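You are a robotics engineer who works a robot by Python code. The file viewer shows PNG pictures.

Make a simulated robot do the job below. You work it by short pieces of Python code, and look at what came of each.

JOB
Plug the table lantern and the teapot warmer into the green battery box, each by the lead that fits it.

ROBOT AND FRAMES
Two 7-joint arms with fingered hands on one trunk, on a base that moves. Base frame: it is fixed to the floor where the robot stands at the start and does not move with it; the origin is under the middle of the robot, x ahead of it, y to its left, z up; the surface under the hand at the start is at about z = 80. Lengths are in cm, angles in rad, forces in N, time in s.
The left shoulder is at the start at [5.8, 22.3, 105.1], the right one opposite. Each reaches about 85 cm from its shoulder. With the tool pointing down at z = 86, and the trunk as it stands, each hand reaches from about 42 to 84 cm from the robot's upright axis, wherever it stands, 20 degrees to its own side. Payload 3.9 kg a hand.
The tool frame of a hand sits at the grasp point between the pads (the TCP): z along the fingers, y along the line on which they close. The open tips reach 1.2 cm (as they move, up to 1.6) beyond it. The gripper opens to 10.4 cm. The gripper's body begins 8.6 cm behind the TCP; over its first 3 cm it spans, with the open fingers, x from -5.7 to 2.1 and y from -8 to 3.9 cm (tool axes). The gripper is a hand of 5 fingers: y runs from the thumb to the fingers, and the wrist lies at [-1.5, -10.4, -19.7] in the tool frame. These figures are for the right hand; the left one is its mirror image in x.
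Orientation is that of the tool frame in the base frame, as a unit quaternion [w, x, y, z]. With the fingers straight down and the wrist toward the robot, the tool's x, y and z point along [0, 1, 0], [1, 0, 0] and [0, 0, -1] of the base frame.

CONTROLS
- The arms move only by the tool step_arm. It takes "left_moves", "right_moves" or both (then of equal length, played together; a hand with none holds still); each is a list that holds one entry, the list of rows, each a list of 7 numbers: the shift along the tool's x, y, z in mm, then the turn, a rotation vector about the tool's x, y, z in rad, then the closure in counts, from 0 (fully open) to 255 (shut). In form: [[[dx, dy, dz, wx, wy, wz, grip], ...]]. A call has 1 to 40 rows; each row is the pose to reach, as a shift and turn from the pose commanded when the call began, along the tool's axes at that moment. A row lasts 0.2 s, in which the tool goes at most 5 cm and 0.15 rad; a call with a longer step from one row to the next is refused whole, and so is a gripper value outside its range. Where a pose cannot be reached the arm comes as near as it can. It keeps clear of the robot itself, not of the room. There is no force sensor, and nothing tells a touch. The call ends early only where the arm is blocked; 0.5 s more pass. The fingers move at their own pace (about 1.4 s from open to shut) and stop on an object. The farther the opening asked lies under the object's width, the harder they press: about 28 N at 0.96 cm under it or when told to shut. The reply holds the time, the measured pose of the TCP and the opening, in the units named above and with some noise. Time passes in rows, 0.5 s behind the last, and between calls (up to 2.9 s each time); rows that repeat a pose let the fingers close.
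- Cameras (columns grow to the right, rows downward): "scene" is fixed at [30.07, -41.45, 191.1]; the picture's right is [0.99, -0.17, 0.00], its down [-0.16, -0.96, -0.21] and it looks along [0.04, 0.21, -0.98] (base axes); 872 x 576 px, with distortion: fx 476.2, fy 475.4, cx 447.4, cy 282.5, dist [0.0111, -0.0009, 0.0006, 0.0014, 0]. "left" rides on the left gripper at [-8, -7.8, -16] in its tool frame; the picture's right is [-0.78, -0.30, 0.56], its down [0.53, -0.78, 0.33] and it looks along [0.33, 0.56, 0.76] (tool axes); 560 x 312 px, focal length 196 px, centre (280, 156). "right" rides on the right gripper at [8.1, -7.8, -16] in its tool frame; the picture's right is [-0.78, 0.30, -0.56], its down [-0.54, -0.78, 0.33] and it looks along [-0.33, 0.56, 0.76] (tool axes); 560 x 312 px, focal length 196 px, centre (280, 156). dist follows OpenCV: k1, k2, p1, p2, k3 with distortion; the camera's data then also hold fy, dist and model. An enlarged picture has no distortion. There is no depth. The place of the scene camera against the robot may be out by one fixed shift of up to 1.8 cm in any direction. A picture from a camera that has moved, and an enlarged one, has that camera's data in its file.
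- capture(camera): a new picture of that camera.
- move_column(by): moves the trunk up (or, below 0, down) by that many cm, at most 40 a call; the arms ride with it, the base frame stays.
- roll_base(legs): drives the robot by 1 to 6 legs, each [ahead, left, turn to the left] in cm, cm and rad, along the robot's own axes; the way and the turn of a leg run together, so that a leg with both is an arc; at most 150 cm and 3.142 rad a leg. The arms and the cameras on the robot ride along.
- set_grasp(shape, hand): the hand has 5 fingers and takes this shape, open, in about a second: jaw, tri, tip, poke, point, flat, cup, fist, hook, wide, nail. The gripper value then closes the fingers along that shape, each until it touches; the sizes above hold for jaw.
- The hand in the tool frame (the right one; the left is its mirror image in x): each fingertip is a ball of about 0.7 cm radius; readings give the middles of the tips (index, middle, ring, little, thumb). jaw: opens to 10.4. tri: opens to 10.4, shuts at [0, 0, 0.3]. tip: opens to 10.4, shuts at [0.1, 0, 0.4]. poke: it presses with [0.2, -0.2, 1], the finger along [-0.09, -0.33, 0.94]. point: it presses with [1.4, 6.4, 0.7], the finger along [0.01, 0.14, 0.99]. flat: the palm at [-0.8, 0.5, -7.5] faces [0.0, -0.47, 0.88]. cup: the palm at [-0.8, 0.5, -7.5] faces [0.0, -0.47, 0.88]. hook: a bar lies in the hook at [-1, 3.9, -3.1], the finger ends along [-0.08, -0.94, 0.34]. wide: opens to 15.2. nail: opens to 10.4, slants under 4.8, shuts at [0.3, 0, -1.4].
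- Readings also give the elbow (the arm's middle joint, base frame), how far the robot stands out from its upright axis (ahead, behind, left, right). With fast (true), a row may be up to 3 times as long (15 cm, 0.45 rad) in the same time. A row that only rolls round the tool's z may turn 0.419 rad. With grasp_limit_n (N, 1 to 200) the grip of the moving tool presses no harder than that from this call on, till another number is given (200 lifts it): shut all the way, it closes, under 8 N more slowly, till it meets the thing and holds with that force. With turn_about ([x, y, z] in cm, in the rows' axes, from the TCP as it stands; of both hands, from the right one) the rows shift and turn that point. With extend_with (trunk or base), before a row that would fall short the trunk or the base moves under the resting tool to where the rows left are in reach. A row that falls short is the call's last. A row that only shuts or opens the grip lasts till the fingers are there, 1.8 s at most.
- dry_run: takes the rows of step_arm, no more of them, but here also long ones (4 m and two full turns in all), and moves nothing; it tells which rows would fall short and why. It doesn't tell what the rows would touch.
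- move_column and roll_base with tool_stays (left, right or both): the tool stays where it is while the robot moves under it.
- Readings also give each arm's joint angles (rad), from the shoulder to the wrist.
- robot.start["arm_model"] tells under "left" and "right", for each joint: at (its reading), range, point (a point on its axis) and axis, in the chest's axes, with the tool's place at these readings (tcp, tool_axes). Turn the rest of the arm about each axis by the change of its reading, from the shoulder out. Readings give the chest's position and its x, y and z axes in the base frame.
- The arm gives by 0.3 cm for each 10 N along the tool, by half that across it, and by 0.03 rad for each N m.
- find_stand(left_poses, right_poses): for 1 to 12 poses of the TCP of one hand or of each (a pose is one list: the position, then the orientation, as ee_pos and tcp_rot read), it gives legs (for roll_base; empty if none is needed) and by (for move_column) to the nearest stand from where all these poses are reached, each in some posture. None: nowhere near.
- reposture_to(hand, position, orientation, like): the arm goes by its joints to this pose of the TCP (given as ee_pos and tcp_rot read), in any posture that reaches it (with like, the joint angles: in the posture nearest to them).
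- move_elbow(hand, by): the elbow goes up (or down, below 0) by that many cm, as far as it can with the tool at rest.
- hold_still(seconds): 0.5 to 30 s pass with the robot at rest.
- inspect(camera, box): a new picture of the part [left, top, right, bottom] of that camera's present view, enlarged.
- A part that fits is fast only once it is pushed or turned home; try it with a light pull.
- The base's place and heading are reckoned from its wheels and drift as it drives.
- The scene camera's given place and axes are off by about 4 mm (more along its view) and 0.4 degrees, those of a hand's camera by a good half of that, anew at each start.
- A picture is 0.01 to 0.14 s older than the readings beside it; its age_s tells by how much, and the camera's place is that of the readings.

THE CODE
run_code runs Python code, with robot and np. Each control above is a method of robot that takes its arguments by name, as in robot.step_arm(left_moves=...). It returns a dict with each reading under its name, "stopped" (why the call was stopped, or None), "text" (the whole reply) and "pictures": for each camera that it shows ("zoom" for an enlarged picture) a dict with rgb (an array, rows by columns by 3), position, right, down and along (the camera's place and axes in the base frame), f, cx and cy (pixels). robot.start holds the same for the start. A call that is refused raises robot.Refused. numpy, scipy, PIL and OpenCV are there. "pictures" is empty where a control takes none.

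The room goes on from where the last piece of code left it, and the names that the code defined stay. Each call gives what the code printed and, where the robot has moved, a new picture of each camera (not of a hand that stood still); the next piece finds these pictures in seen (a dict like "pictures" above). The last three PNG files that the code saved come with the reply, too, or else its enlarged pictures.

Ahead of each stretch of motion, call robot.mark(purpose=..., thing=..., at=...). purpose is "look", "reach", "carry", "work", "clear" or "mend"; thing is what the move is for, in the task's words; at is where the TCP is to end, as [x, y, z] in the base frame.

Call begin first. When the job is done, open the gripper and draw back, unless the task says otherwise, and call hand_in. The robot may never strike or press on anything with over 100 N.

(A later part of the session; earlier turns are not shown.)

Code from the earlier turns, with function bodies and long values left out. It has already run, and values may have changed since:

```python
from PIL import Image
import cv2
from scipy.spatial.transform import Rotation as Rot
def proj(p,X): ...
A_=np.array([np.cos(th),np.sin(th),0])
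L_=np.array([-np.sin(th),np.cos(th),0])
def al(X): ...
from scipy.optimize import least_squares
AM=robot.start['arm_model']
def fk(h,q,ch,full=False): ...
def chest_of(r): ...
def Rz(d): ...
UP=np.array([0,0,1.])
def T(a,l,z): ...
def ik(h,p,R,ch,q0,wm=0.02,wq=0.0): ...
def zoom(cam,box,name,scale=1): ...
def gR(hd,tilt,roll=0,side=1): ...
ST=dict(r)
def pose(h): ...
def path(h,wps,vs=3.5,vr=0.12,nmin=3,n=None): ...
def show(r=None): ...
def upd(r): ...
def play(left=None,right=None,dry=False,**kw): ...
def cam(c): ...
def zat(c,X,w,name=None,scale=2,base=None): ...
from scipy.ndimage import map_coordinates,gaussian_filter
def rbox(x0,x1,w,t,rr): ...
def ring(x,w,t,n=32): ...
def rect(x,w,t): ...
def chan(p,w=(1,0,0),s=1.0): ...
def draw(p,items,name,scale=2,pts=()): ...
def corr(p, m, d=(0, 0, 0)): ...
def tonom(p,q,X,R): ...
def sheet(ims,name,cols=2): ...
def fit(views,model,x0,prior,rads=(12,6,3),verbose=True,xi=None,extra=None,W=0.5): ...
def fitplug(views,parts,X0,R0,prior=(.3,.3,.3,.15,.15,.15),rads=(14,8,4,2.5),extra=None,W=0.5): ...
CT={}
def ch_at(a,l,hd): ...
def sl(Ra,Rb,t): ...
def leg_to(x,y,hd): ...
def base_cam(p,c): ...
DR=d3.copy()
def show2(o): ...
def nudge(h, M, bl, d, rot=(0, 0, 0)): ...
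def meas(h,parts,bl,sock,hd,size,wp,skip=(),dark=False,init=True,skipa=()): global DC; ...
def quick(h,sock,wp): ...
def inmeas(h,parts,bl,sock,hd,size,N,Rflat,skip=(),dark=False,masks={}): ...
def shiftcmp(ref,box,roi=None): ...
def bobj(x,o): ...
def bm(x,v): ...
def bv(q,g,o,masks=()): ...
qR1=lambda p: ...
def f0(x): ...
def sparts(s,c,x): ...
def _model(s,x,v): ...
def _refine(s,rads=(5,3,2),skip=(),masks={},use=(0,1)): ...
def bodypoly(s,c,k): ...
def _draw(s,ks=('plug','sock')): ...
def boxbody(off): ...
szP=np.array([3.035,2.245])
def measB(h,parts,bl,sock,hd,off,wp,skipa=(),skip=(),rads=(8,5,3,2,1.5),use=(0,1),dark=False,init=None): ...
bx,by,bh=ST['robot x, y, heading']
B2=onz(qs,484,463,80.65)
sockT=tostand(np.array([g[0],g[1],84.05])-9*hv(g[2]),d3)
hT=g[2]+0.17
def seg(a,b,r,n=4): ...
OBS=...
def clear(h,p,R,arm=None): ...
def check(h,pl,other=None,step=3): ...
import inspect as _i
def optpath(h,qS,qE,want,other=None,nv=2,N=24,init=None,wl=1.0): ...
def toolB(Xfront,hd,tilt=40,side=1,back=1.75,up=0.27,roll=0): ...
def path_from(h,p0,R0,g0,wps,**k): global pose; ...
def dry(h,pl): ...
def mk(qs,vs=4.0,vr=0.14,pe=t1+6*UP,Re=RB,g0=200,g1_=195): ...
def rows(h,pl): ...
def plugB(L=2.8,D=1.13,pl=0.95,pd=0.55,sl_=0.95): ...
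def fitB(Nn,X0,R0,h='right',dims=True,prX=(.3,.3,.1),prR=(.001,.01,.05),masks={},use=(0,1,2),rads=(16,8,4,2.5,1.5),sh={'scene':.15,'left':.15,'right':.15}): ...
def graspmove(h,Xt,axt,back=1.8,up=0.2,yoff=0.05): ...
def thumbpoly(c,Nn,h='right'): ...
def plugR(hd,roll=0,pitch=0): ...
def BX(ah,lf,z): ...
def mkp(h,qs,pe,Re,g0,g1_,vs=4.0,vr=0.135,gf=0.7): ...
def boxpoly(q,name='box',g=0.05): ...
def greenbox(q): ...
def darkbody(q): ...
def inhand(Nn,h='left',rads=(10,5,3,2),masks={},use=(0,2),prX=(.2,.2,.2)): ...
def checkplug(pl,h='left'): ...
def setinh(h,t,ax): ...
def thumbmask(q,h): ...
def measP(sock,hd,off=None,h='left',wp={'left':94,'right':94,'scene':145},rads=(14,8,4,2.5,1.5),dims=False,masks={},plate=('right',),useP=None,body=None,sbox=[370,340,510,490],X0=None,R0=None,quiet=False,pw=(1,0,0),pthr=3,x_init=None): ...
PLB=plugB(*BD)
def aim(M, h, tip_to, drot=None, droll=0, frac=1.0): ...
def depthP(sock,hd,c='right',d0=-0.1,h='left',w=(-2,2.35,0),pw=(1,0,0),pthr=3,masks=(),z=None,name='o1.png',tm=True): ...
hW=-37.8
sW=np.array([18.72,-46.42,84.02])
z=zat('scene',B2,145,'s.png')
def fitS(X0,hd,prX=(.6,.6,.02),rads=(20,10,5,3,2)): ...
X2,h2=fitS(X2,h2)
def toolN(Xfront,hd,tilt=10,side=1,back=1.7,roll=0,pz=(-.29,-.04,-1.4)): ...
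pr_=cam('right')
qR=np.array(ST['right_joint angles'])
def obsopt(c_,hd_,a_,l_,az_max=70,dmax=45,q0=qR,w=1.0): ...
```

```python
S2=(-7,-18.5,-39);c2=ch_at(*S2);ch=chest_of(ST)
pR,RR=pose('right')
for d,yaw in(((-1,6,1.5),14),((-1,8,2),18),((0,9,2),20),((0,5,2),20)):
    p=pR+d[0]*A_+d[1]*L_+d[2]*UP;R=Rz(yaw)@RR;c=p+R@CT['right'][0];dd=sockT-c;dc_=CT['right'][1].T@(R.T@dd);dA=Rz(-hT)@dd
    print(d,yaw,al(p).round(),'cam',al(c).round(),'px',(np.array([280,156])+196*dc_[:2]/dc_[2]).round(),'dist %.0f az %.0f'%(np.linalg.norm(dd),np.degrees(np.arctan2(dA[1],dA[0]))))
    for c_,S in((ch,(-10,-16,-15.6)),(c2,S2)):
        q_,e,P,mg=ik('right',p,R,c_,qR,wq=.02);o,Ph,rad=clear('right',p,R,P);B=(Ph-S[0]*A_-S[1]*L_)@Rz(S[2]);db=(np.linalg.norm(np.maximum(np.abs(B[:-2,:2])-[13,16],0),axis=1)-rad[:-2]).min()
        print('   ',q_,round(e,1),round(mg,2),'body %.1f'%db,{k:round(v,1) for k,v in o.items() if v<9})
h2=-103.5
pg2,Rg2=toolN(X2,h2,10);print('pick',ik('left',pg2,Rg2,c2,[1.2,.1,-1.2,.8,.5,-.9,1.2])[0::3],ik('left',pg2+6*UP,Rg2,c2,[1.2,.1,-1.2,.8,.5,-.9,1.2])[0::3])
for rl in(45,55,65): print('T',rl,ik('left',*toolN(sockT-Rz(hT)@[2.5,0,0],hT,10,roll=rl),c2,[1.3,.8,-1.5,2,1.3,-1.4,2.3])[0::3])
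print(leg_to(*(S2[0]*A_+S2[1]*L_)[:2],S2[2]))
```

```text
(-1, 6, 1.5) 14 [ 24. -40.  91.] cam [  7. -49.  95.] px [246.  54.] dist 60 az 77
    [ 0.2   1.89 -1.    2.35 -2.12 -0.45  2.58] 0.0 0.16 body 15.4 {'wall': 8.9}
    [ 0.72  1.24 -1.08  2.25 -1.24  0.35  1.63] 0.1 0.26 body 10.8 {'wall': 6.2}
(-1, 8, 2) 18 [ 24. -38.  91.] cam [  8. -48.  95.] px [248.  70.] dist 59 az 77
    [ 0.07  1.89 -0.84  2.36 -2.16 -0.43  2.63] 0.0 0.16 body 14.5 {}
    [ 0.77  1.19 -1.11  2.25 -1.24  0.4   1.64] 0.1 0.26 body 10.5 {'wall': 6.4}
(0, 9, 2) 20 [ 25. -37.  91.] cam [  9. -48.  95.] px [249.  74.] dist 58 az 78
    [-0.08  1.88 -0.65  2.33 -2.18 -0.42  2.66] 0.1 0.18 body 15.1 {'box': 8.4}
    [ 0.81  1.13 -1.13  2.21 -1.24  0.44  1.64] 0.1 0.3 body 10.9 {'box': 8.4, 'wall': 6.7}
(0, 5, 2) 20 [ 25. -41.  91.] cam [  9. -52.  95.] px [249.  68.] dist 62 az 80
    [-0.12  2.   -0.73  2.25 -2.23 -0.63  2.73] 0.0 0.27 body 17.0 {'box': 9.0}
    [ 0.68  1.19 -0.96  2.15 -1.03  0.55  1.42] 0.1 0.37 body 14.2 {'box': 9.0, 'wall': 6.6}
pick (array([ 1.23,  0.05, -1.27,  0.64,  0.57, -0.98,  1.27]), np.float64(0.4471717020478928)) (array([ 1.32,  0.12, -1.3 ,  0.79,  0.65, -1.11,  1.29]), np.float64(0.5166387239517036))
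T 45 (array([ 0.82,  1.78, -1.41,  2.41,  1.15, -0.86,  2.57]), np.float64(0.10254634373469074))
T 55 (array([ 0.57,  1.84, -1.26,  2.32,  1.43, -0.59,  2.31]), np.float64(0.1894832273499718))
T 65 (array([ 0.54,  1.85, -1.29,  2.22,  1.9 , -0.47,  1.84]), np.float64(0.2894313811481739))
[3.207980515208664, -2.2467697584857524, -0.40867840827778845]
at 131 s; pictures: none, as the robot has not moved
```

```python
S2=(-8.5,-20,-41);c2=ch_at(*S2)
pRo,RRo=pR-1.5*A_+9*L_+1.2*UP,Rz(6)@RR
c=pRo+RRo@CT['right'][0];dd=sockT-c;dc_=CT['right'][1].T@(RRo.T@dd);dA=Rz(-hT)@dd
print(al(pRo).round(),'cam',al(c).round(),'px',(np.array([280,156])+196*dc_[:2]/dc_[2]).round(),'dist %.0f az %.0f'%(np.linalg.norm(dd),np.degrees(np.arctan2(dA[1],dA[0]))))
for c_,S in((ch,(-10,-16,-15.6)),(c2,S2)):
    q_,e,P,mg=ik('right',pRo,RRo,c_,qR,wq=.02);o,Ph,rad=clear('right',pRo,RRo,P);B=(Ph-S[0]*A_-S[1]*L_)@Rz(S[2]);db=(np.linalg.norm(np.maximum(np.abs(B[:-2,:2])-[13,16],0),axis=1)-rad[:-2]).min()
    print('   ',q_,round(e,1),round(mg,2),'body %.1f'%db,{k:round(v,1) for k,v in o.items() if v<9})
print('pick',ik('left',pg2,Rg2,c2,[1.2,.1,-1.2,.8,.5,-.9,1.2])[0::3])
for rl in(45,52): print('T',rl,ik('left',*toolN(sockT-Rz(hT)@[2.5,0,0],hT,10,roll=rl),c2,[1.3,.8,-1.5,2,1.3,-1.4,2.3])[0::3])
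pL,RL=pose('left');fW=Rz(hW)@[1,0,0];zt=RL[:,2]
e1=pL-0.3*fW
pW,RW=T(40,-27,92.5),gR(-68,10,28)
plL=[(e1,RL,255),(e1,RL,196)]+path_from('left',e1,RL,196,[(e1-1.5*zt+0.5*UP-0.2*fW,RL),(e1-2.5*zt+4.5*UP-0.8*fW,RL),(T(33,-30.5,92),sl(RL,RW,.35)),(pW,RW)],vs=2.6)
plR=[(pR,RR,200)]*7+path('right',[(pRo,RRo)],n=len(plL)-7)
print(len(plL));check('left',plL,plR,step=1);print(dry('left',plL),dry('right',plR))
print(ik('left',pW,RW,c2,[1.4,.5,-1.5,1.9,1.3,-1.4,2.2])[0::3])
```

```text
[ 24. -37.  91.] cam [  6. -44.  95.] px [238.  37.] dist 56 az 73
    [ 0.48  1.77 -1.26  2.49 -1.38 -0.35  1.81] 0.1 0.02 body 10.6 {'wall': 8.0}
    [ 0.65  1.03 -1.05  2.33 -2.2   0.42  2.54] 0.1 0.18 body 5.4 {'wall': 7.1}
pick (array([ 1.22,  0.12, -1.23,  0.67,  0.56, -0.98,  1.24]), np.float64(0.5225081823978748))
T 45 (array([ 0.82,  1.84, -1.43,  2.36,  1.22, -0.8 ,  2.49]), np.float64(0.1512419672410843))
T 52 (array([ 0.61,  1.88, -1.3 ,  2.3 ,  1.43, -0.6 ,  2.3 ]), np.float64(0.21398813941183015))
12
   0 [ 32. -36.  83.] [ 1.28 -0.21 -1.55  1.24  1.18 -1.34  2.72] 0.0 elbow [ 20.   1. 105.]
   1 [ 32. -36.  83.] [ 1.27 -0.21 -1.53  1.24  1.16 -1.35  2.72] 0.0 elbow [ 20.   1. 105.]
   2 [ 32. -36.  84.] [ 1.26 -0.19 -1.51  1.26  1.15 -1.37  2.72] 0.0 elbow [ 20.   1. 105.]
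   3 [ 32. -35.  85.] [ 1.28 -0.16 -1.49  1.32  1.16 -1.41  2.73] 0.0 elbow [ 21.   2. 105.]
   4 [ 32. -35.  88.] [ 1.32 -0.15 -1.46  1.37  1.19 -1.45  2.76] 0.0 elbow [ 21.   3. 107.]
   5 [ 31. -34.  90.] [ 1.37 -0.13 -1.45  1.4   1.23 -1.48  2.75] 0.0 elbow [ 22.   3. 108.]
   6 [ 32. -32.  92.] [ 1.44 -0.09 -1.46  1.42  1.29 -1.51  2.64] 0.0 elbow [ 22.   5. 110.]
   7 [ 34. -30.  92.] [ 1.49 -0.08 -1.49  1.39  1.32 -1.51  2.51] 0.0 elbow [ 22.   5. 112.]
   8 [ 35. -29.  92.] [ 1.54 -0.09 -1.52  1.32  1.34 -1.5   2.36] 0.0 elbow [ 23.   5. 113.]
   9 [ 38. -28.  92.] [ 1.57 -0.11 -1.56  1.24  1.35 -1.49  2.2 ] 0.0 elbow [ 23.   4. 114.]
   10 [ 39. -27.  92.] [ 1.59 -0.13 -1.58  1.16  1.36 -1.48  2.07] 0.0 elbow [ 23.   4. 115.]
   11 [ 40. -27.  92.] [ 1.6  -0.13 -1.59  1.13  1.36 -1.47  2.02] 0.0 elbow [ 23.   3. 115.]
left {'box': (1.0, 0), 'warm': (11.3, 2), 'lant': (15.1, 11), 'table': (1.5, 0), 'rail': (33.2, 11), 'wall': (48.2, 1), 'wplug': (0.6, 3)} other hand 8.4
every row is in reach every row is in reach
(array([ 1.69,  0.6 , -1.7 ,  1.8 ,  1.39, -1.47,  2.4 ]), np.float64(0.5393785354023697))
at 131 s; pictures: scene
```

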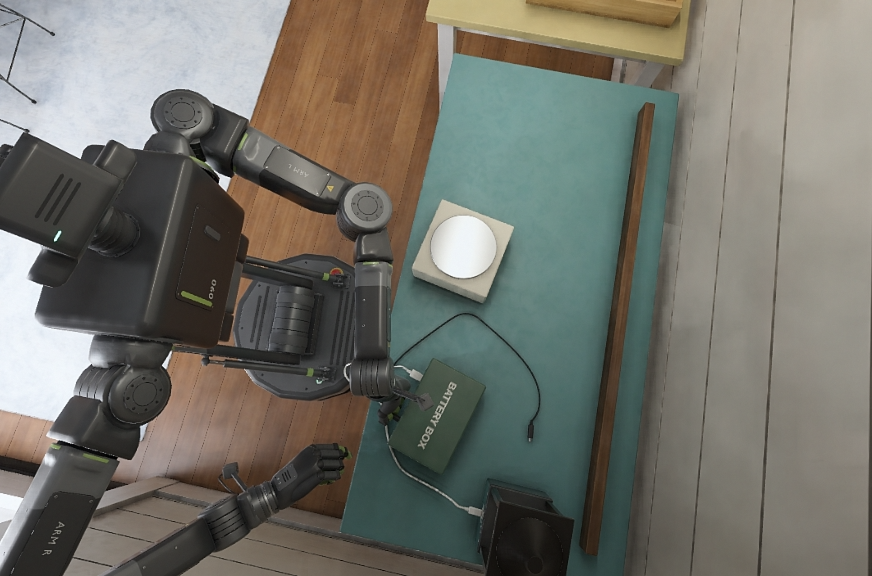

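```python
lW=Rz(hW)@[0,1,0]
pRo,RRo=pR-0.3*A_+8.5*L_+1.0*UP,Rz(10)@RR
plL=[(e1,RL,255),(e1,RL,172)]+path_from('left',e1,RL,172,[(e1+1.6*UP+0.45*lW-0.2*fW,RL),(e1+5.5*UP+1.5*lW-0.9*fW,RL),(T(33,-31,92),sl(RL,RW,.35)),(pW,RW,190)],vs=2.4)
plR=[(pR,RR,200)]*7+path('right',[(pRo,RRo)],n=len(plL)-7)
check('left',plL,plR,step=4);t=dry('left',plL)+dry('right',plR);print(t)
for p_,R_,g in plL[:6]: print(Rz(-hW)@(p_-e1),g)
if t.count('every')==2:
    robot.mark(purpose='clear',thing='black plug in the battery box',at=[float(v) for v in pW])
    r=play(left=plL,right=plR)
    x=depthP(sW,hW,d0=-.05,tm=False)
    zr=zat('right',sockT,94,'r.png')
```

```text
0 [ 32. -36.  83.] [ 1.28 -0.21 -1.55  1.24  1.18 -1.34  2.72] 0.0 elbow [ 20.   1. 105.]
   4 [ 32. -35.  88.] [ 1.33 -0.16 -1.46  1.35  1.2  -1.44  2.75] 0.0 elbow [ 21.   2. 107.]
   8 [ 35. -29.  92.] [ 1.54 -0.1  -1.53  1.32  1.34 -1.5   2.36] 0.0 elbow [ 22.   4. 113.]
   11 [ 40. -27.  92.] [ 1.6  -0.13 -1.59  1.13  1.36 -1.47  2.02] 0.0 elbow [ 23.   3. 115.]
left {'box': (1.0, 0), 'warm': (11.4, 1), 'lant': (15.1, 11), 'table': (1.5, 0), 'rail': (33.2, 11), 'wall': (48.2, 1), 'wplug': (1.0, 1)} other hand 8.1
every row is in reachevery row is in reach
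[0. 0. 0.] 255
[0. 0. 0.] 172
[-0.06  0.16  0.56] 172.0
[-0.3   0.62  2.27] 172.0
[-0.69  1.18  4.6 ] 172.0
[-1.08  2.22  6.57] 172.0
left rows 12 err [ 0.22 -0.28  0.2 ] [-0.12  0.02  0.11]
right rows 12 err [ 0.07 -0.01  0.24] [ 0.02  0.06 -0.19]
["left joints allow a turn about the tool's z of: [2.793, -0.524]", "right joints allow a turn about the tool's z of: [0.698, -1.396]"]
clock 135.4; stopped None; 
left [27.68, -39.97, 92.7] [-0.064, 0.522, 0.813, -0.248] open 2.63 idx [-0.38, 2.08, -1.35] th [-0.27, -2.23, -1.51] 
   q [1.564, -0.131, -1.539, 1.133, 1.302, -1.501, 2.016] elbow [ 22.63   3.46 114.36]
right [9.7, -44.42, 90.58] [0.358, 0.301, 0.879, 0.09] open 2.41 idx [-0.07, 1.78, 0.4] th [0.04, -1.93, 0.33] 
   q [0.574, 1.759, -1.299, 2.424, -1.702, -0.26, 2.136] elbow [ -3.66 -70.33 119.83]
n [155, 145] med [0.25, 0.24]
gap -0.00 yaw -1.9 pitch 1.4 sd [0.03 0.76 0.49] socket [ 18.67 -46.4   84.14]
at 135 s; pictures: scene, right, left, tmp.png, o1.png, r.png
```

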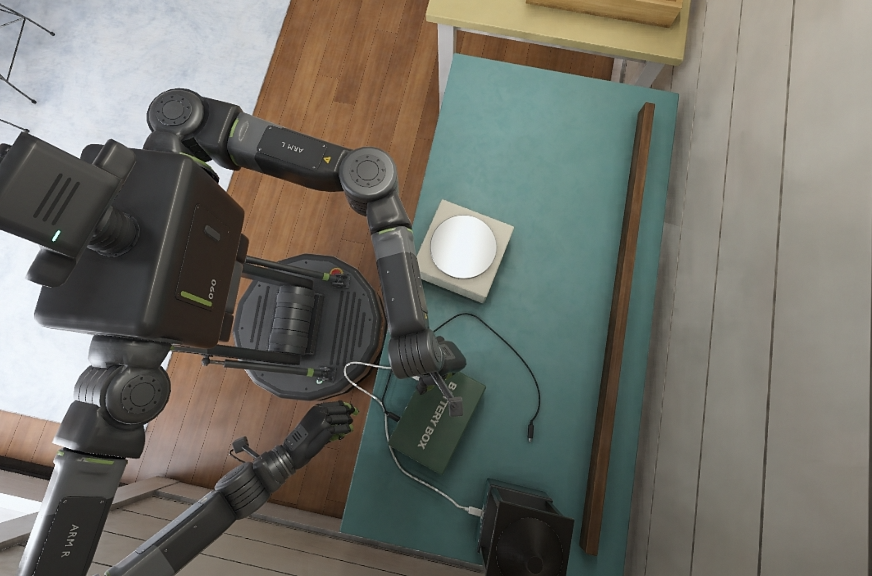

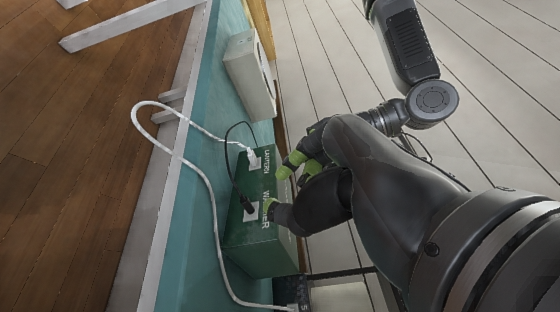

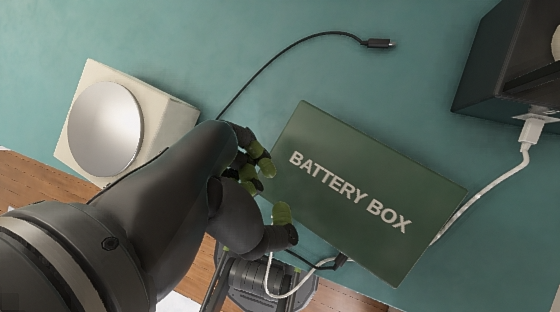

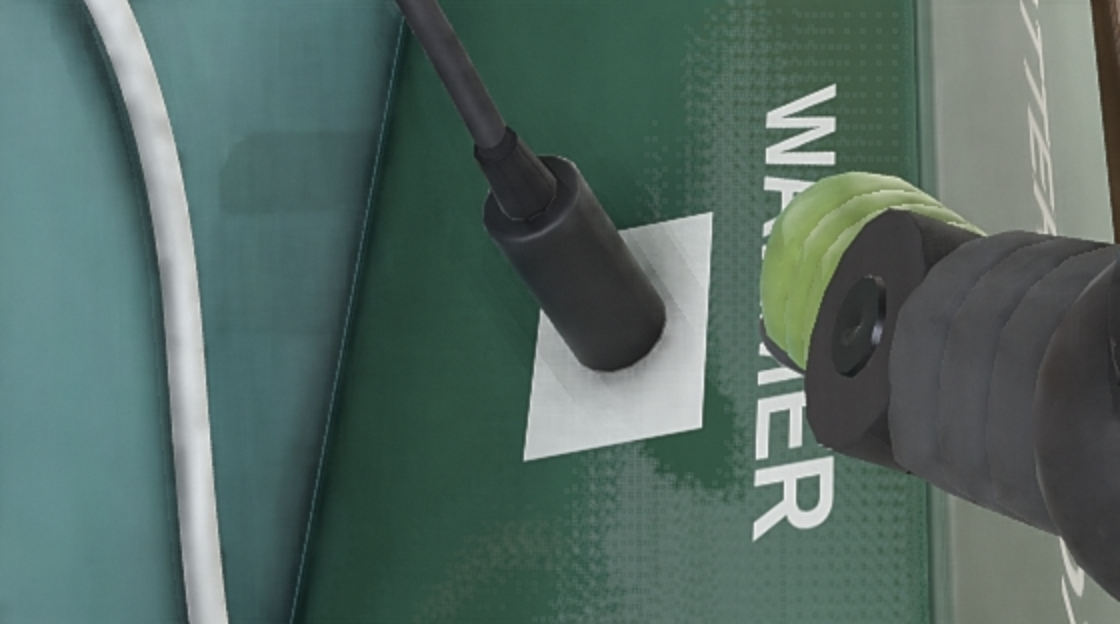

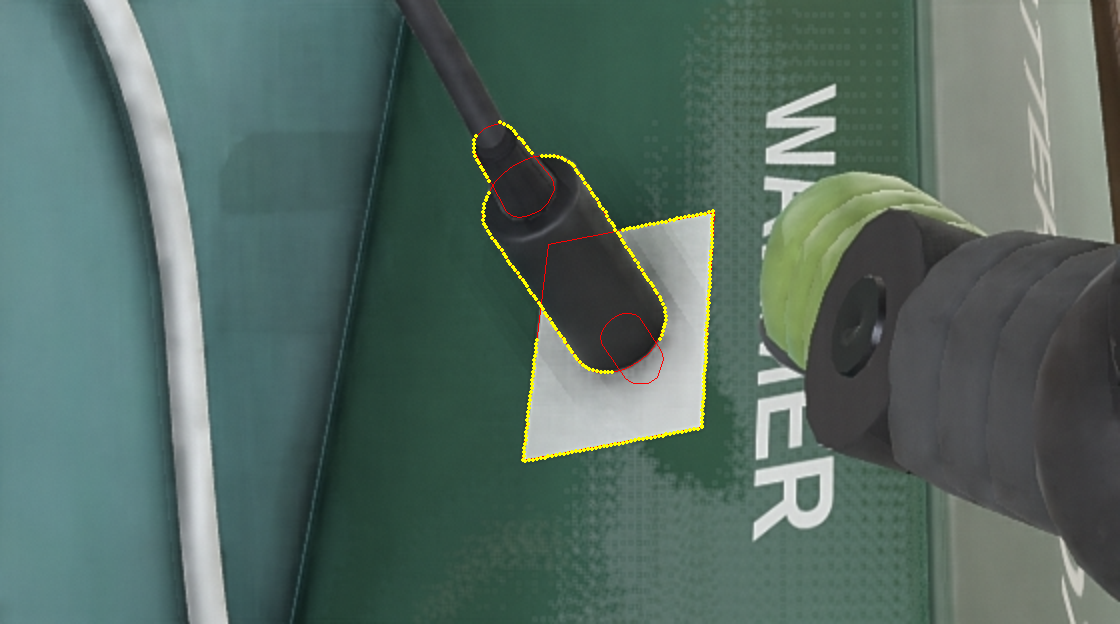

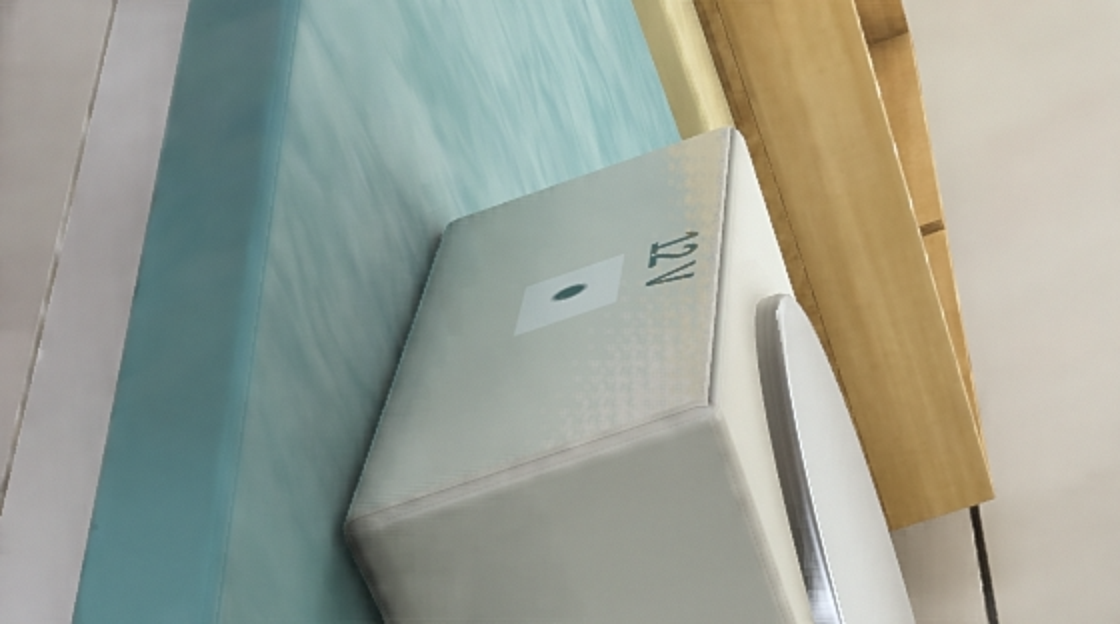

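```python
def warmparts(off,W,Dp,top,rr): return [rbox(0.03,Dp,W,top+4.0,rr)+[0,-off,(top-4.0)/2]]
zs=zoom('scene',[390,180,545,320],'tmp.png');zr=zat('right',sockT+Rz(hT)@[3,0,0],130);zr2=zat('right',sockT,94);zl=zat('left',sockT+Rz(hT)@[9,0,2],240)
Q={'scene':base_cam(zs,'scene'),'right':base_cam(zr,'right'),'r2':base_cam(zr2,'right'),'left':base_cam(zl,'left')}
x0=np.r_[0,0,0,0, 0,18,18,3.6,0.5, np.zeros(9)];pr=np.r_[.4,.4,.2,1.5, .5,.5,.5,.5,.3, [.2]*9]
ci={'scene':0,'right':1,'r2':1,'left':2}
cmw=lambda x,c:corr(Q[c],np.r_[x[9+3*ci[c]:12+3*ci[c]],0,0,0])
def mw(x,v):
    parts=warmparts(*x[4:9]) if v['k']=='body' else[rect(0,*szP)]
    return (parts,)+tonom(v['p'],cmw(x,v['c']),sockT+x[:3],Rz(hT+x[3]))
def nearteal(q,rad=7):
    a=gaussian_filter(q['rgb'].astype(float),(1,1,0));m=((a[...,1]-a[...,0])>0.12*a[...,1]+6);m=cv2.dilate(m.astype(np.uint8),np.ones((2*rad+1,2*rad+1)));return lambda u:m[int(u[1]),int(u[0])]==0
V=[dict(p=Q[c],c=c,k='body',img=chan(Q[c],(2,-1,0),1.0),sign=1,thr=2,step=4,masks=[nearteal(Q[c])]) for c in('scene','right','left')]
V.append(dict(p=Q['r2'],c='r2',k='plate',img=chan(Q['r2'],(-1,0,2),1.0),sign=1,thr=1.5,step=2,masks=[]))
xw=fit(V,mw,x0,pr,rads=(14,8,4,2.5,1.5));print(xw,fit.sd[:9])
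ims=[draw(cmw(xw,v['c']),[(warmparts(*xw[4:9])+[rect(0,*szP),ring(0,.6,.6)],sockT+xw[:3],Rz(hT+xw[3]))],None,1 if v['c']=='scene' else 2,pts=[e[6] for e in v['E']]) for v in V]
ims[0].save('o1.png');sheet([ims[1],ims[3]],'o2.png',1);ims[2].save('o3.png')
```

```text
n [241, 74, 156, 78] med [0.04, 0.36, 0.22, 0.23]
[-0.2  -0.15 -0.04  0.1  -0.25 18.14 18.09  3.44  0.45 -0.04  0.03 -0.01  0.01 -0.02  0.02 -0.05 -0.07 -0.01] [0.14 0.16 0.13 0.07 0.11 0.08 0.05 0.12 0.06]
at 135 s; pictures: o1.png, o2.png, o3.png
```

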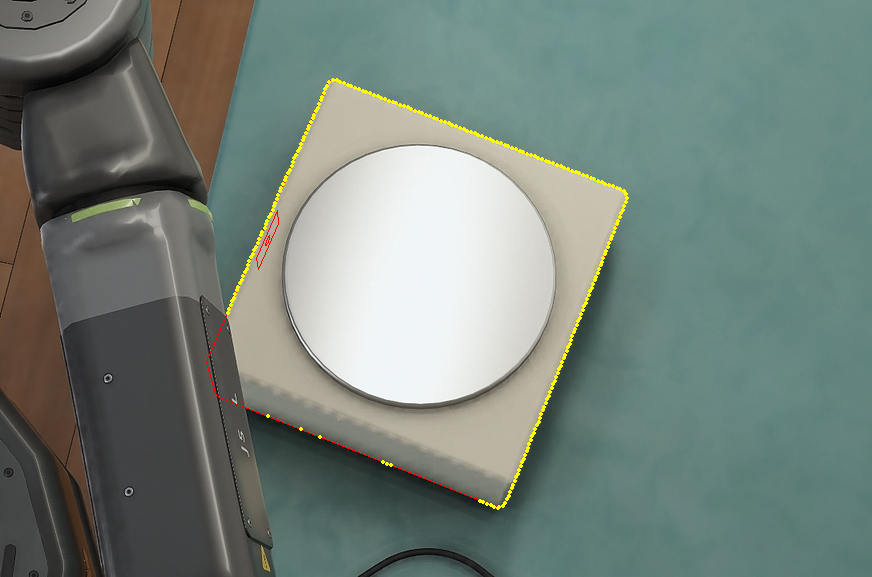

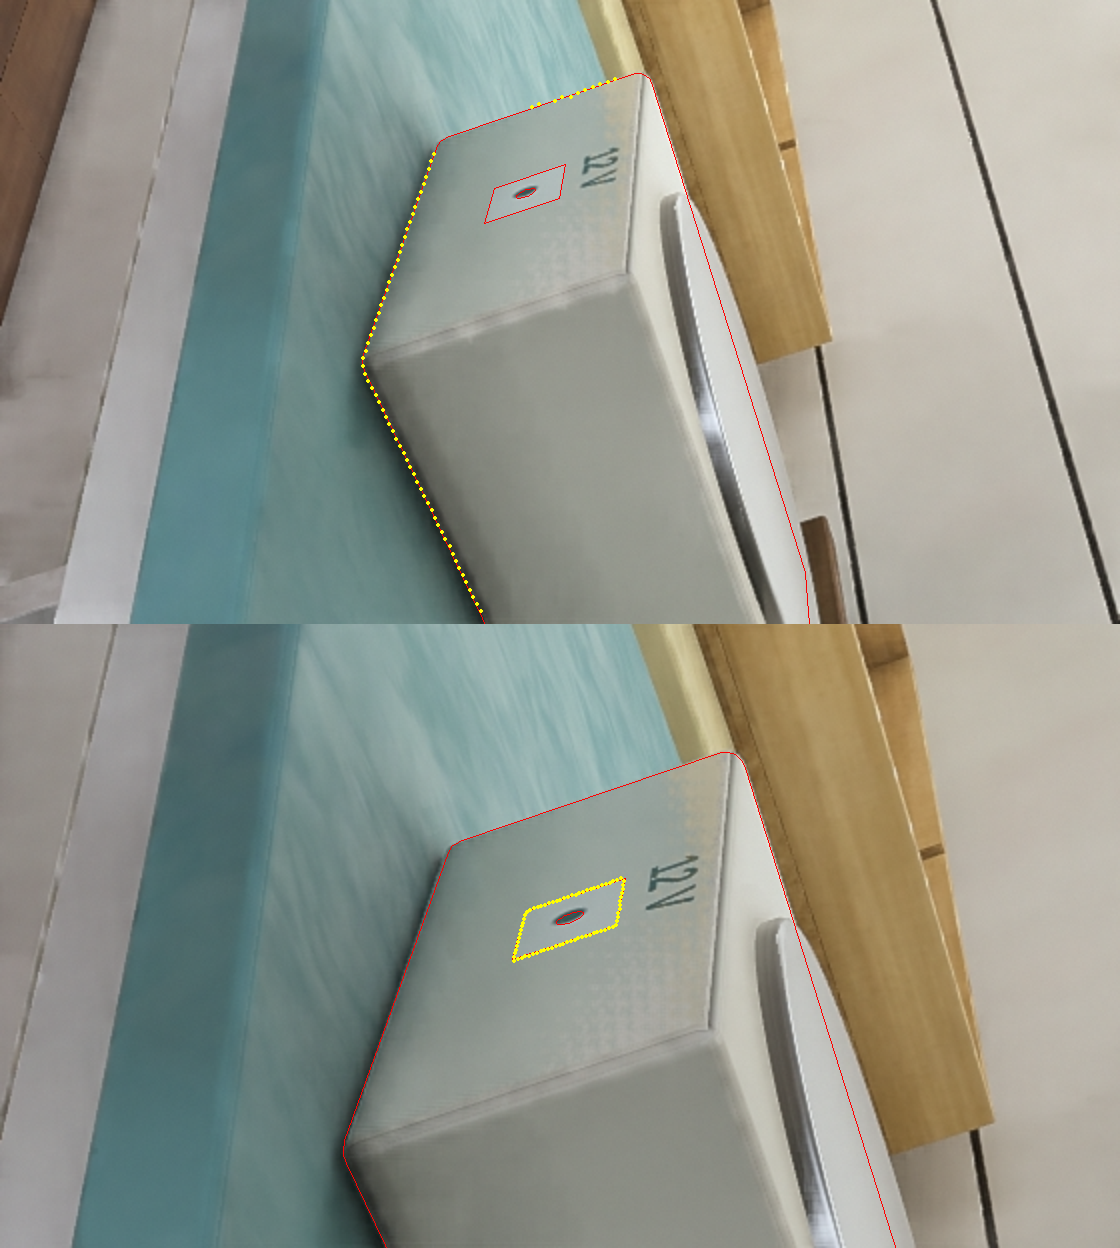

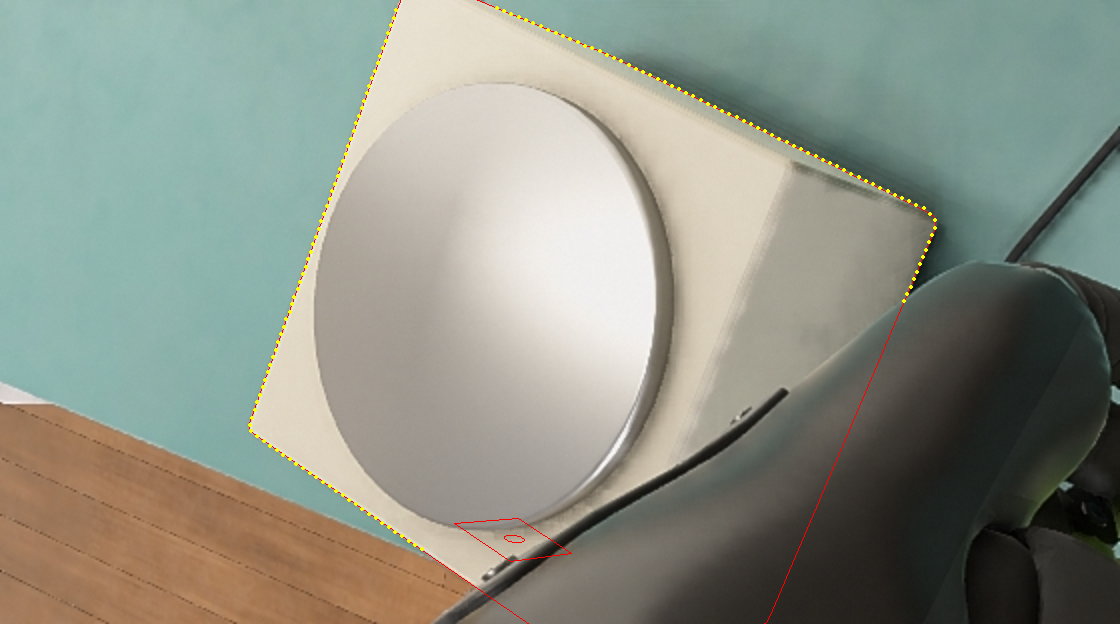

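```python
zwref=zs;WP=xw[4:9].copy();sT=sockT+xw[:3]+Rz(hT)@[0,0.25,0];hT2=hT+xw[3];WP[0]=0
leg=leg_to(*(S2[0]*A_+S2[1]*L_)[:2],S2[2]);print(leg)
robot.mark(purpose='reach',thing='black lead, second plug',at=[float(v) for v in pg2])
r=upd(robot.roll_base(legs=[leg],tool_stays='both'));show(r);print(r['text'])
```

```text
[1.924851492908603, -3.883173198725523, -0.4435849933176751]
clock 137.0; stopped None; 
left [27.83, -39.71, 92.52] [-0.062, 0.521, 0.815, -0.246] open 2.64 idx [-0.38, 2.08, -1.35] th [-0.27, -2.23, -1.51] 
   q [1.553, 0.035, -1.525, 1.304, 1.283, -1.538, 2.117] elbow [ 25.44   5.03 113.68]
right [9.77, -44.3, 90.34] [0.358, 0.299, 0.879, 0.095] open 2.41 idx [-0.07, 1.78, 0.4] th [0.04, -1.93, 0.33] 
   q [0.618, 1.602, -1.227, 2.396, -1.546, -0.103, 1.981] elbow [ -5.78 -71.95 115.6 ]
clock: 137.0
left_ee_pos: [27.83, -39.71, 92.52]
left_tcp_rot: [-0.062, 0.521, 0.815, -0.246]
left_opening: 2.64
left_shape: nail
left_fingertips: [[-0.38, 2.08, -1.35], [0.89, -0.41, -4.73], [2.51, -0.66, -5.61], [3.63, -0.81, -6.19], [-0.27, -2.23, -1.51]]
left_joint angles: [1.553, 0.035, -1.525, 1.304, 1.283, -1.538, 2.117]
left_elbow: [25.53, -4.56, 113.68]
right_ee_pos: [9.77, -44.3, 90.34]
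right_tcp_rot: [0.358, 0.299, 0.879, 0.095]
right_opening: 2.41
right_shape: tip
right_fingertips: [[-0.07, 1.78, 0.4], [-0.78, -0.42, -4.8], [-2.39, -0.68, -5.45], [-3.6, -0.78, -6.17], [0.04, -1.93, 0.33]]
right_joint angles: [0.618, 1.602, -1.227, 2.396, -1.546, -0.103, 1.981]
right_elbow: [-31.52, -64.94, 115.6]
trunk travel left (down, up): [-27.7, 11.4]
robot x, y, heading: [-15.27, -12.42, -0.365]
stands out: [55.7, 38.0, 28.0, 62.1]
chest position: [-16.45, -12.0, 116.23]
chest axes: [[0.9333, -0.3557, -0.0494], [0.3562, 0.9344, 0.0019], [0.0455, -0.0194, 0.9988]]
cut short: leg 1
at 137 s; pictures: scene
```

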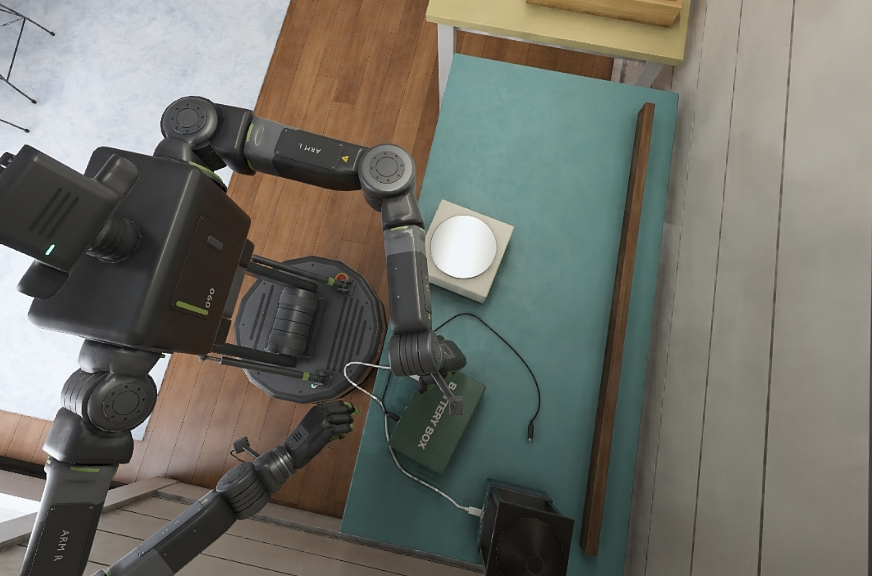

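```python
leg=leg_to(*(S2[0]*A_+S2[1]*L_)[:2],S2[2]);print(leg)
r=upd(robot.roll_base(legs=[leg],tool_stays='left'));show(r);print(r['text'].split('\n')[-6:])
```

```text
[1.6901197245427406, -2.6504103498581504, -0.3505849933176751]
clock 140.4; stopped None; 
left [27.82, -39.69, 92.65] [-0.061, 0.52, 0.816, -0.246] open 2.64 idx [-0.38, 2.08, -1.35] th [-0.27, -2.23, -1.51] 
   q [1.525, 0.597, -1.499, 1.792, 1.279, -1.607, 2.381] elbow [ 33.42   6.99 113.59]
right [-2.44, -53.85, 90.4] [0.368, 0.446, 0.815, 0.033] open 2.41 idx [-0.07, 1.78, 0.4] th [0.04, -1.93, 0.33] 
   q [0.616, 1.602, -1.229, 2.395, -1.545, -0.105, 1.977] elbow [-23.53 -72.84 115.83]
['right_elbow: [-48.38, -59.32, 115.83]', 'trunk travel left (down, up): [-27.7, 11.4]', 'robot x, y, heading: [-15.23, -15.65, -0.711]', 'stands out: [52.3, 38.0, 45.3, 62.0]', 'chest position: [-16.28, -14.57, 116.21]', 'chest axes: [[0.7574, -0.6511, -0.0485], [0.652, 0.7583, 0.0013], [0.036, -0.0326, 0.9988]]']
at 140 s; pictures: scene, right
```

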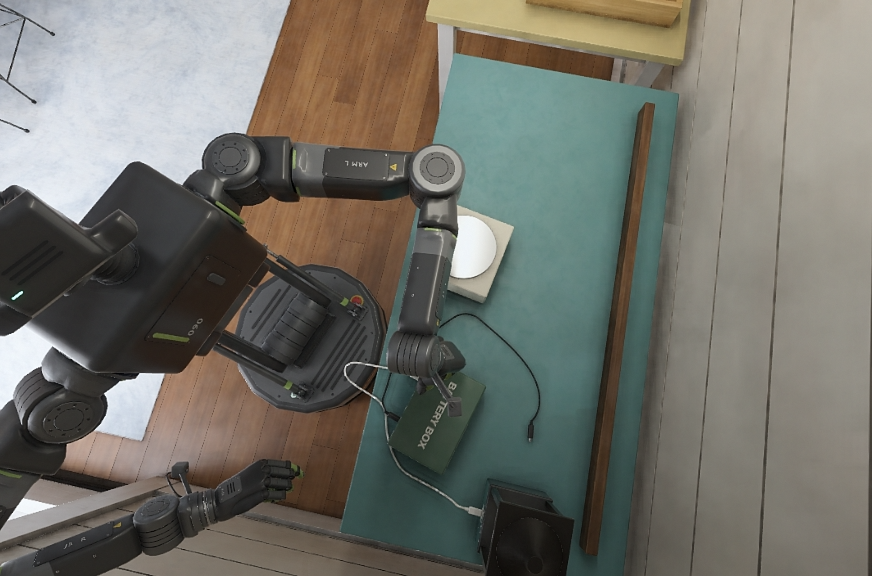

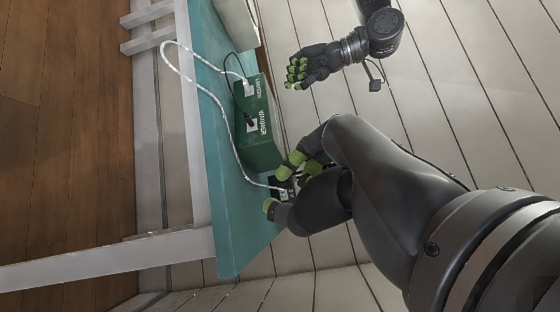

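```python
ch=chest_of(ST)
Nn={'left':zat('left',X2+Rz(h2)@[-1.5,0,0],94),'scene':zat('scene',X2,145)}
X2n,R2n,dm,(pc,Rc)=fitB(Nn,X2,Rz(h2),h='left',dims=False,prX=(.6,.6,.04),prR=(.001,.005,.05),rads=(30,16,8,4,2),use=(0,1,2),sh={'scene':.5,'left':.15})
h2=float(np.degrees(np.arctan2(R2n[1,0],R2n[0,0])))
pg2,Rg2=toolN(X2n,h2,10);pre=pg2+5*UP
pL,RL=pose('left')
plL=path('left',[(T(52,-30.5,92.5),sl(RL,Rg2,.6)),(pre+1.5*UP-1.0*A_,sl(RL,Rg2,.95)),(pre,Rg2,198)],vs=3.6,vr=0.12)
print(len(plL));check('left',plL,step=2);print(dry('left',plL+[(pg2,Rg2,198)]))
```

```text
n [110, 98] med [0.19, 0.11]
X [ 46.35 -54.37  80.68] hd -104.9 pitch 0.0 dims [2.8  1.2  0.9  0.54 1.02] shifts [ 0.    0.    0.    0.29 -0.65  0.16]
10
   0 [ 41. -27.  93.] [ 1.55  0.58 -1.54  1.76  1.28 -1.58  2.35] 0.0 elbow [ 33.   6. 114.]
   2 [ 46. -29.  93.] [ 1.6   0.5  -1.61  1.59  1.2  -1.5   2.12] 0.0 elbow [ 34.   4. 116.]
   4 [ 52. -30.  93.] [ 1.61  0.42 -1.65  1.4   1.1  -1.38  1.85] 0.0 elbow [ 34.   1. 116.]
   6 [ 58. -32.  90.] [ 1.55  0.33 -1.66  1.12  1.01 -1.2   1.6 ] 0.0 elbow [ 34.  -2. 114.]
   8 [ 62. -32.  85.] [ 1.44  0.22 -1.64  0.84  0.93 -1.    1.38] 0.0 elbow [ 33.  -5. 110.]
   9 [ 63. -32.  84.] [ 1.42  0.21 -1.61  0.8   0.9  -0.97  1.35] 0.0 elbow [ 33.  -6. 110.]
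left {'box': (4.1, 0), 'warm': (13.3, 9), 'lant': (3.4, 9), 'table': (5.0, 9), 'rail': (9.7, 9), 'wall': (45.0, 8), 'wplug': (9.5, 0)} other hand 99
every row is in reach
at 140 s; pictures: scene, tmp.png, o1.png, o2.png
```

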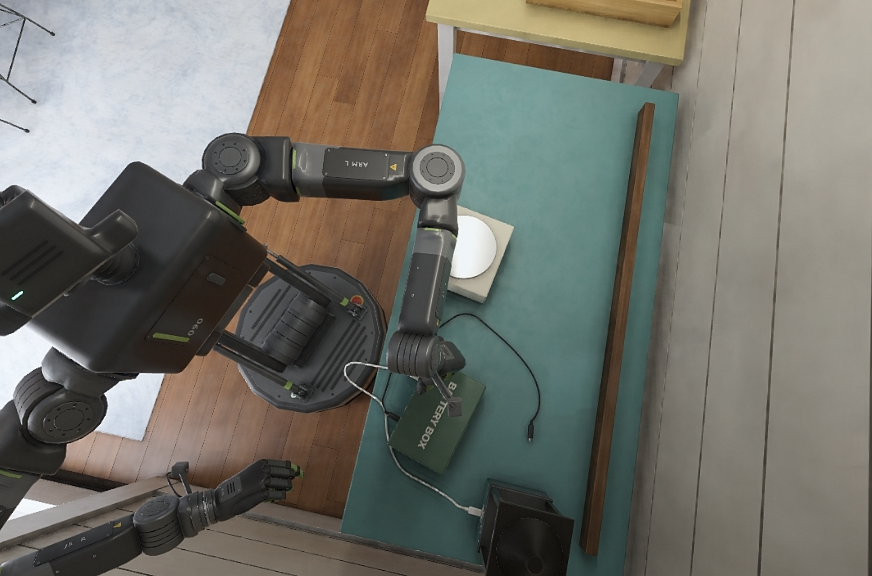

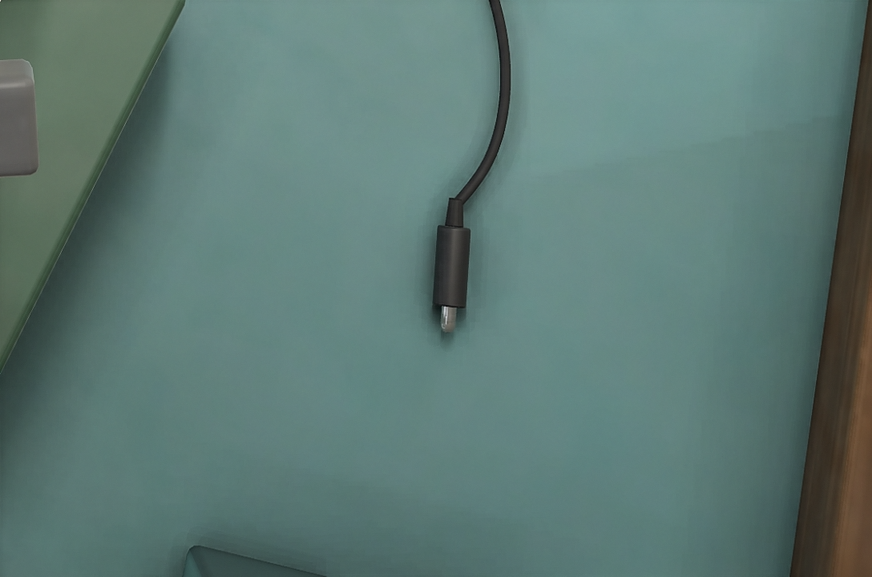

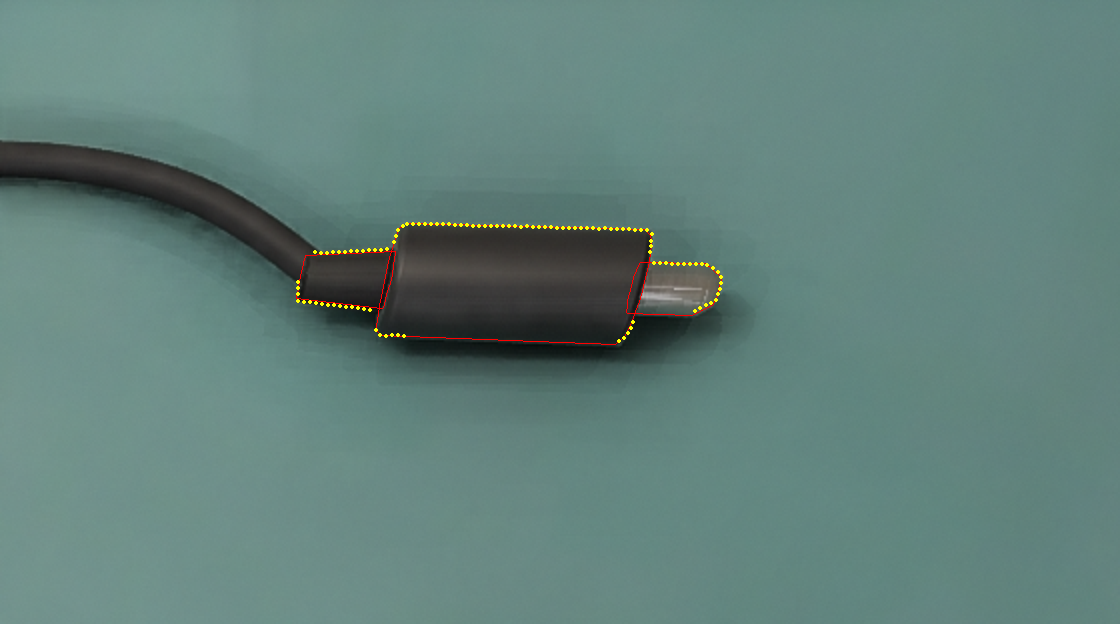

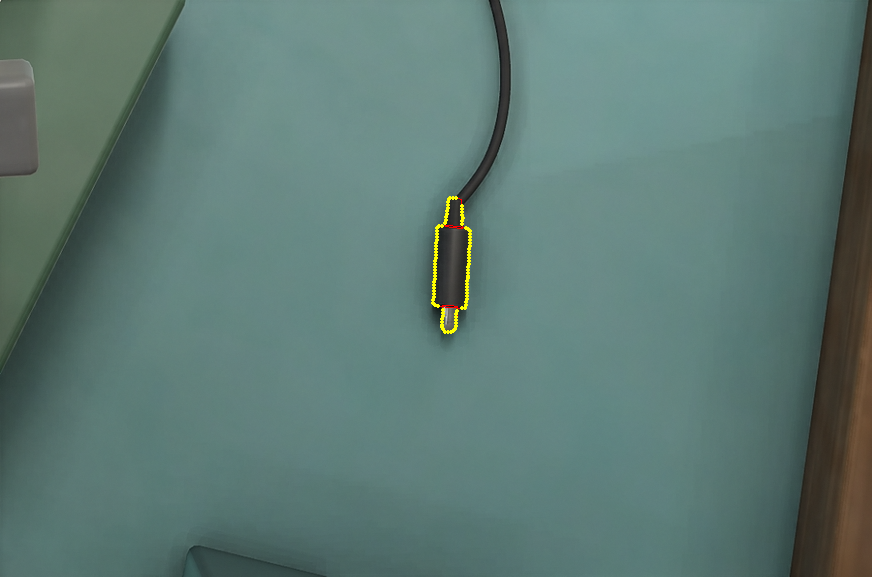

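```python
dlt=0.0103;Dm=Rot.from_rotvec([0,0,dlt]).as_matrix();cb=np.array([-15.2,-15.6,0]);dz_=lambda X:Dm@(np.array(X)-cb)+cb
DR_old=DR.copy();DR=DR-np.r_[(dz_([30,-20,0])-[30,-20,0])[:2],dlt]
for n in OBS: OBS[n]=(dz_(OBS[n][0]),Dm@OBS[n][1],OBS[n][2])
sT=dz_(sT);hT2+=np.degrees(dlt);sW=dz_(sW);hW+=np.degrees(dlt);print(dz_(X2),X2n,sT,hT2)
check('left',plL+[(pg2,Rg2,198)],step=20)
r=play(left=plL)
Nn={'left':zat('left',X2n+Rz(h2)@[-1.5,0,0],94),'scene':zat('scene',X2n,145)}
X,Rpl,dm,(pc,Rc)=fitB(Nn,X2n,Rz(h2),h='left',dims=False,prX=(.3,.3,.04),prR=(.001,.005,.03),rads=(20,10,5,3,2),use=(0,2))
t_=Rc.T@(X-pc);a_=Rc.T@Rpl[:,0];print('in hand',t_,a_,'TCP',pc,pose('left')[0],pre,ST['left_fingertips'])
```

```text
[ 46.32 -54.36  80.68] [ 46.35 -54.37  80.68] [30.69 -5.92 84.01] -31.2378238084153
   0 [ 41. -27.  93.] [ 1.55  0.58 -1.54  1.76  1.28 -1.58  2.35] 0.0 elbow [ 33.   6. 114.]
   10 [ 63. -32.  79.] [ 1.33  0.15 -1.6   0.67  0.86 -0.88  1.33] 0.0 elbow [ 32.  -7. 107.]
left {'box': (3.2, 10), 'warm': (10.7, 10), 'lant': (2.7, 8), 'table': (0.0, 10), 'rail': (8.8, 10), 'wall': (44.3, 8), 'wplug': (9.5, 0)} other hand 99
left rows 10 err [-0.29  0.12 -0.02] [ 0.01 -0.01 -0.13]
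["left joints allow a turn about the tool's z of: [0.698, -0.524]"]
clock 142.8; stopped None; 
left [46.54, -52.58, 84.24] [0.053, 0.79, 0.606, -0.069] open 2.22 idx [-0.34, 1.82, -1.29] th [-0.18, -1.86, -1.47] 
   q [1.438, 0.229, -1.667, 0.845, 0.929, -0.965, 1.388] elbow [ 33.41  -5.12 110.08]
right [-2.39, -53.9, 90.39] [0.368, 0.445, 0.816, 0.032] open 2.41 idx [-0.07, 1.78, 0.4] th [0.04, -1.93, 0.33] 
   q [0.616, 1.602, -1.229, 2.395, -1.543, -0.105, 1.976] elbow [-23.54 -73.06 115.5 ]
n [71, 14] med [0.31, 0.05]
X [ 46.37 -54.26  80.68] hd -104.8 pitch 0.0 dims [2.8  1.2  0.9  0.54 1.02] shifts [ 0.   -0.   -0.    0.02 -0.08  0.02]
in hand [-1.02  0.16  3.71] [-0.98  0.01  0.17] TCP [ 46.64 -52.63  84.15] [ 46.54 -52.58  84.24] [ 46.83 -52.7   84.26] [[-0.34, 1.82, -1.29], [0.86, -0.43, -4.79], [2.51, -0.66, -5.61], [3.63, -0.81, -6.19], [-0.18, -1.86, -1.47]]
at 143 s; pictures: scene, left, tmp.png, o1.png, o2.png
```

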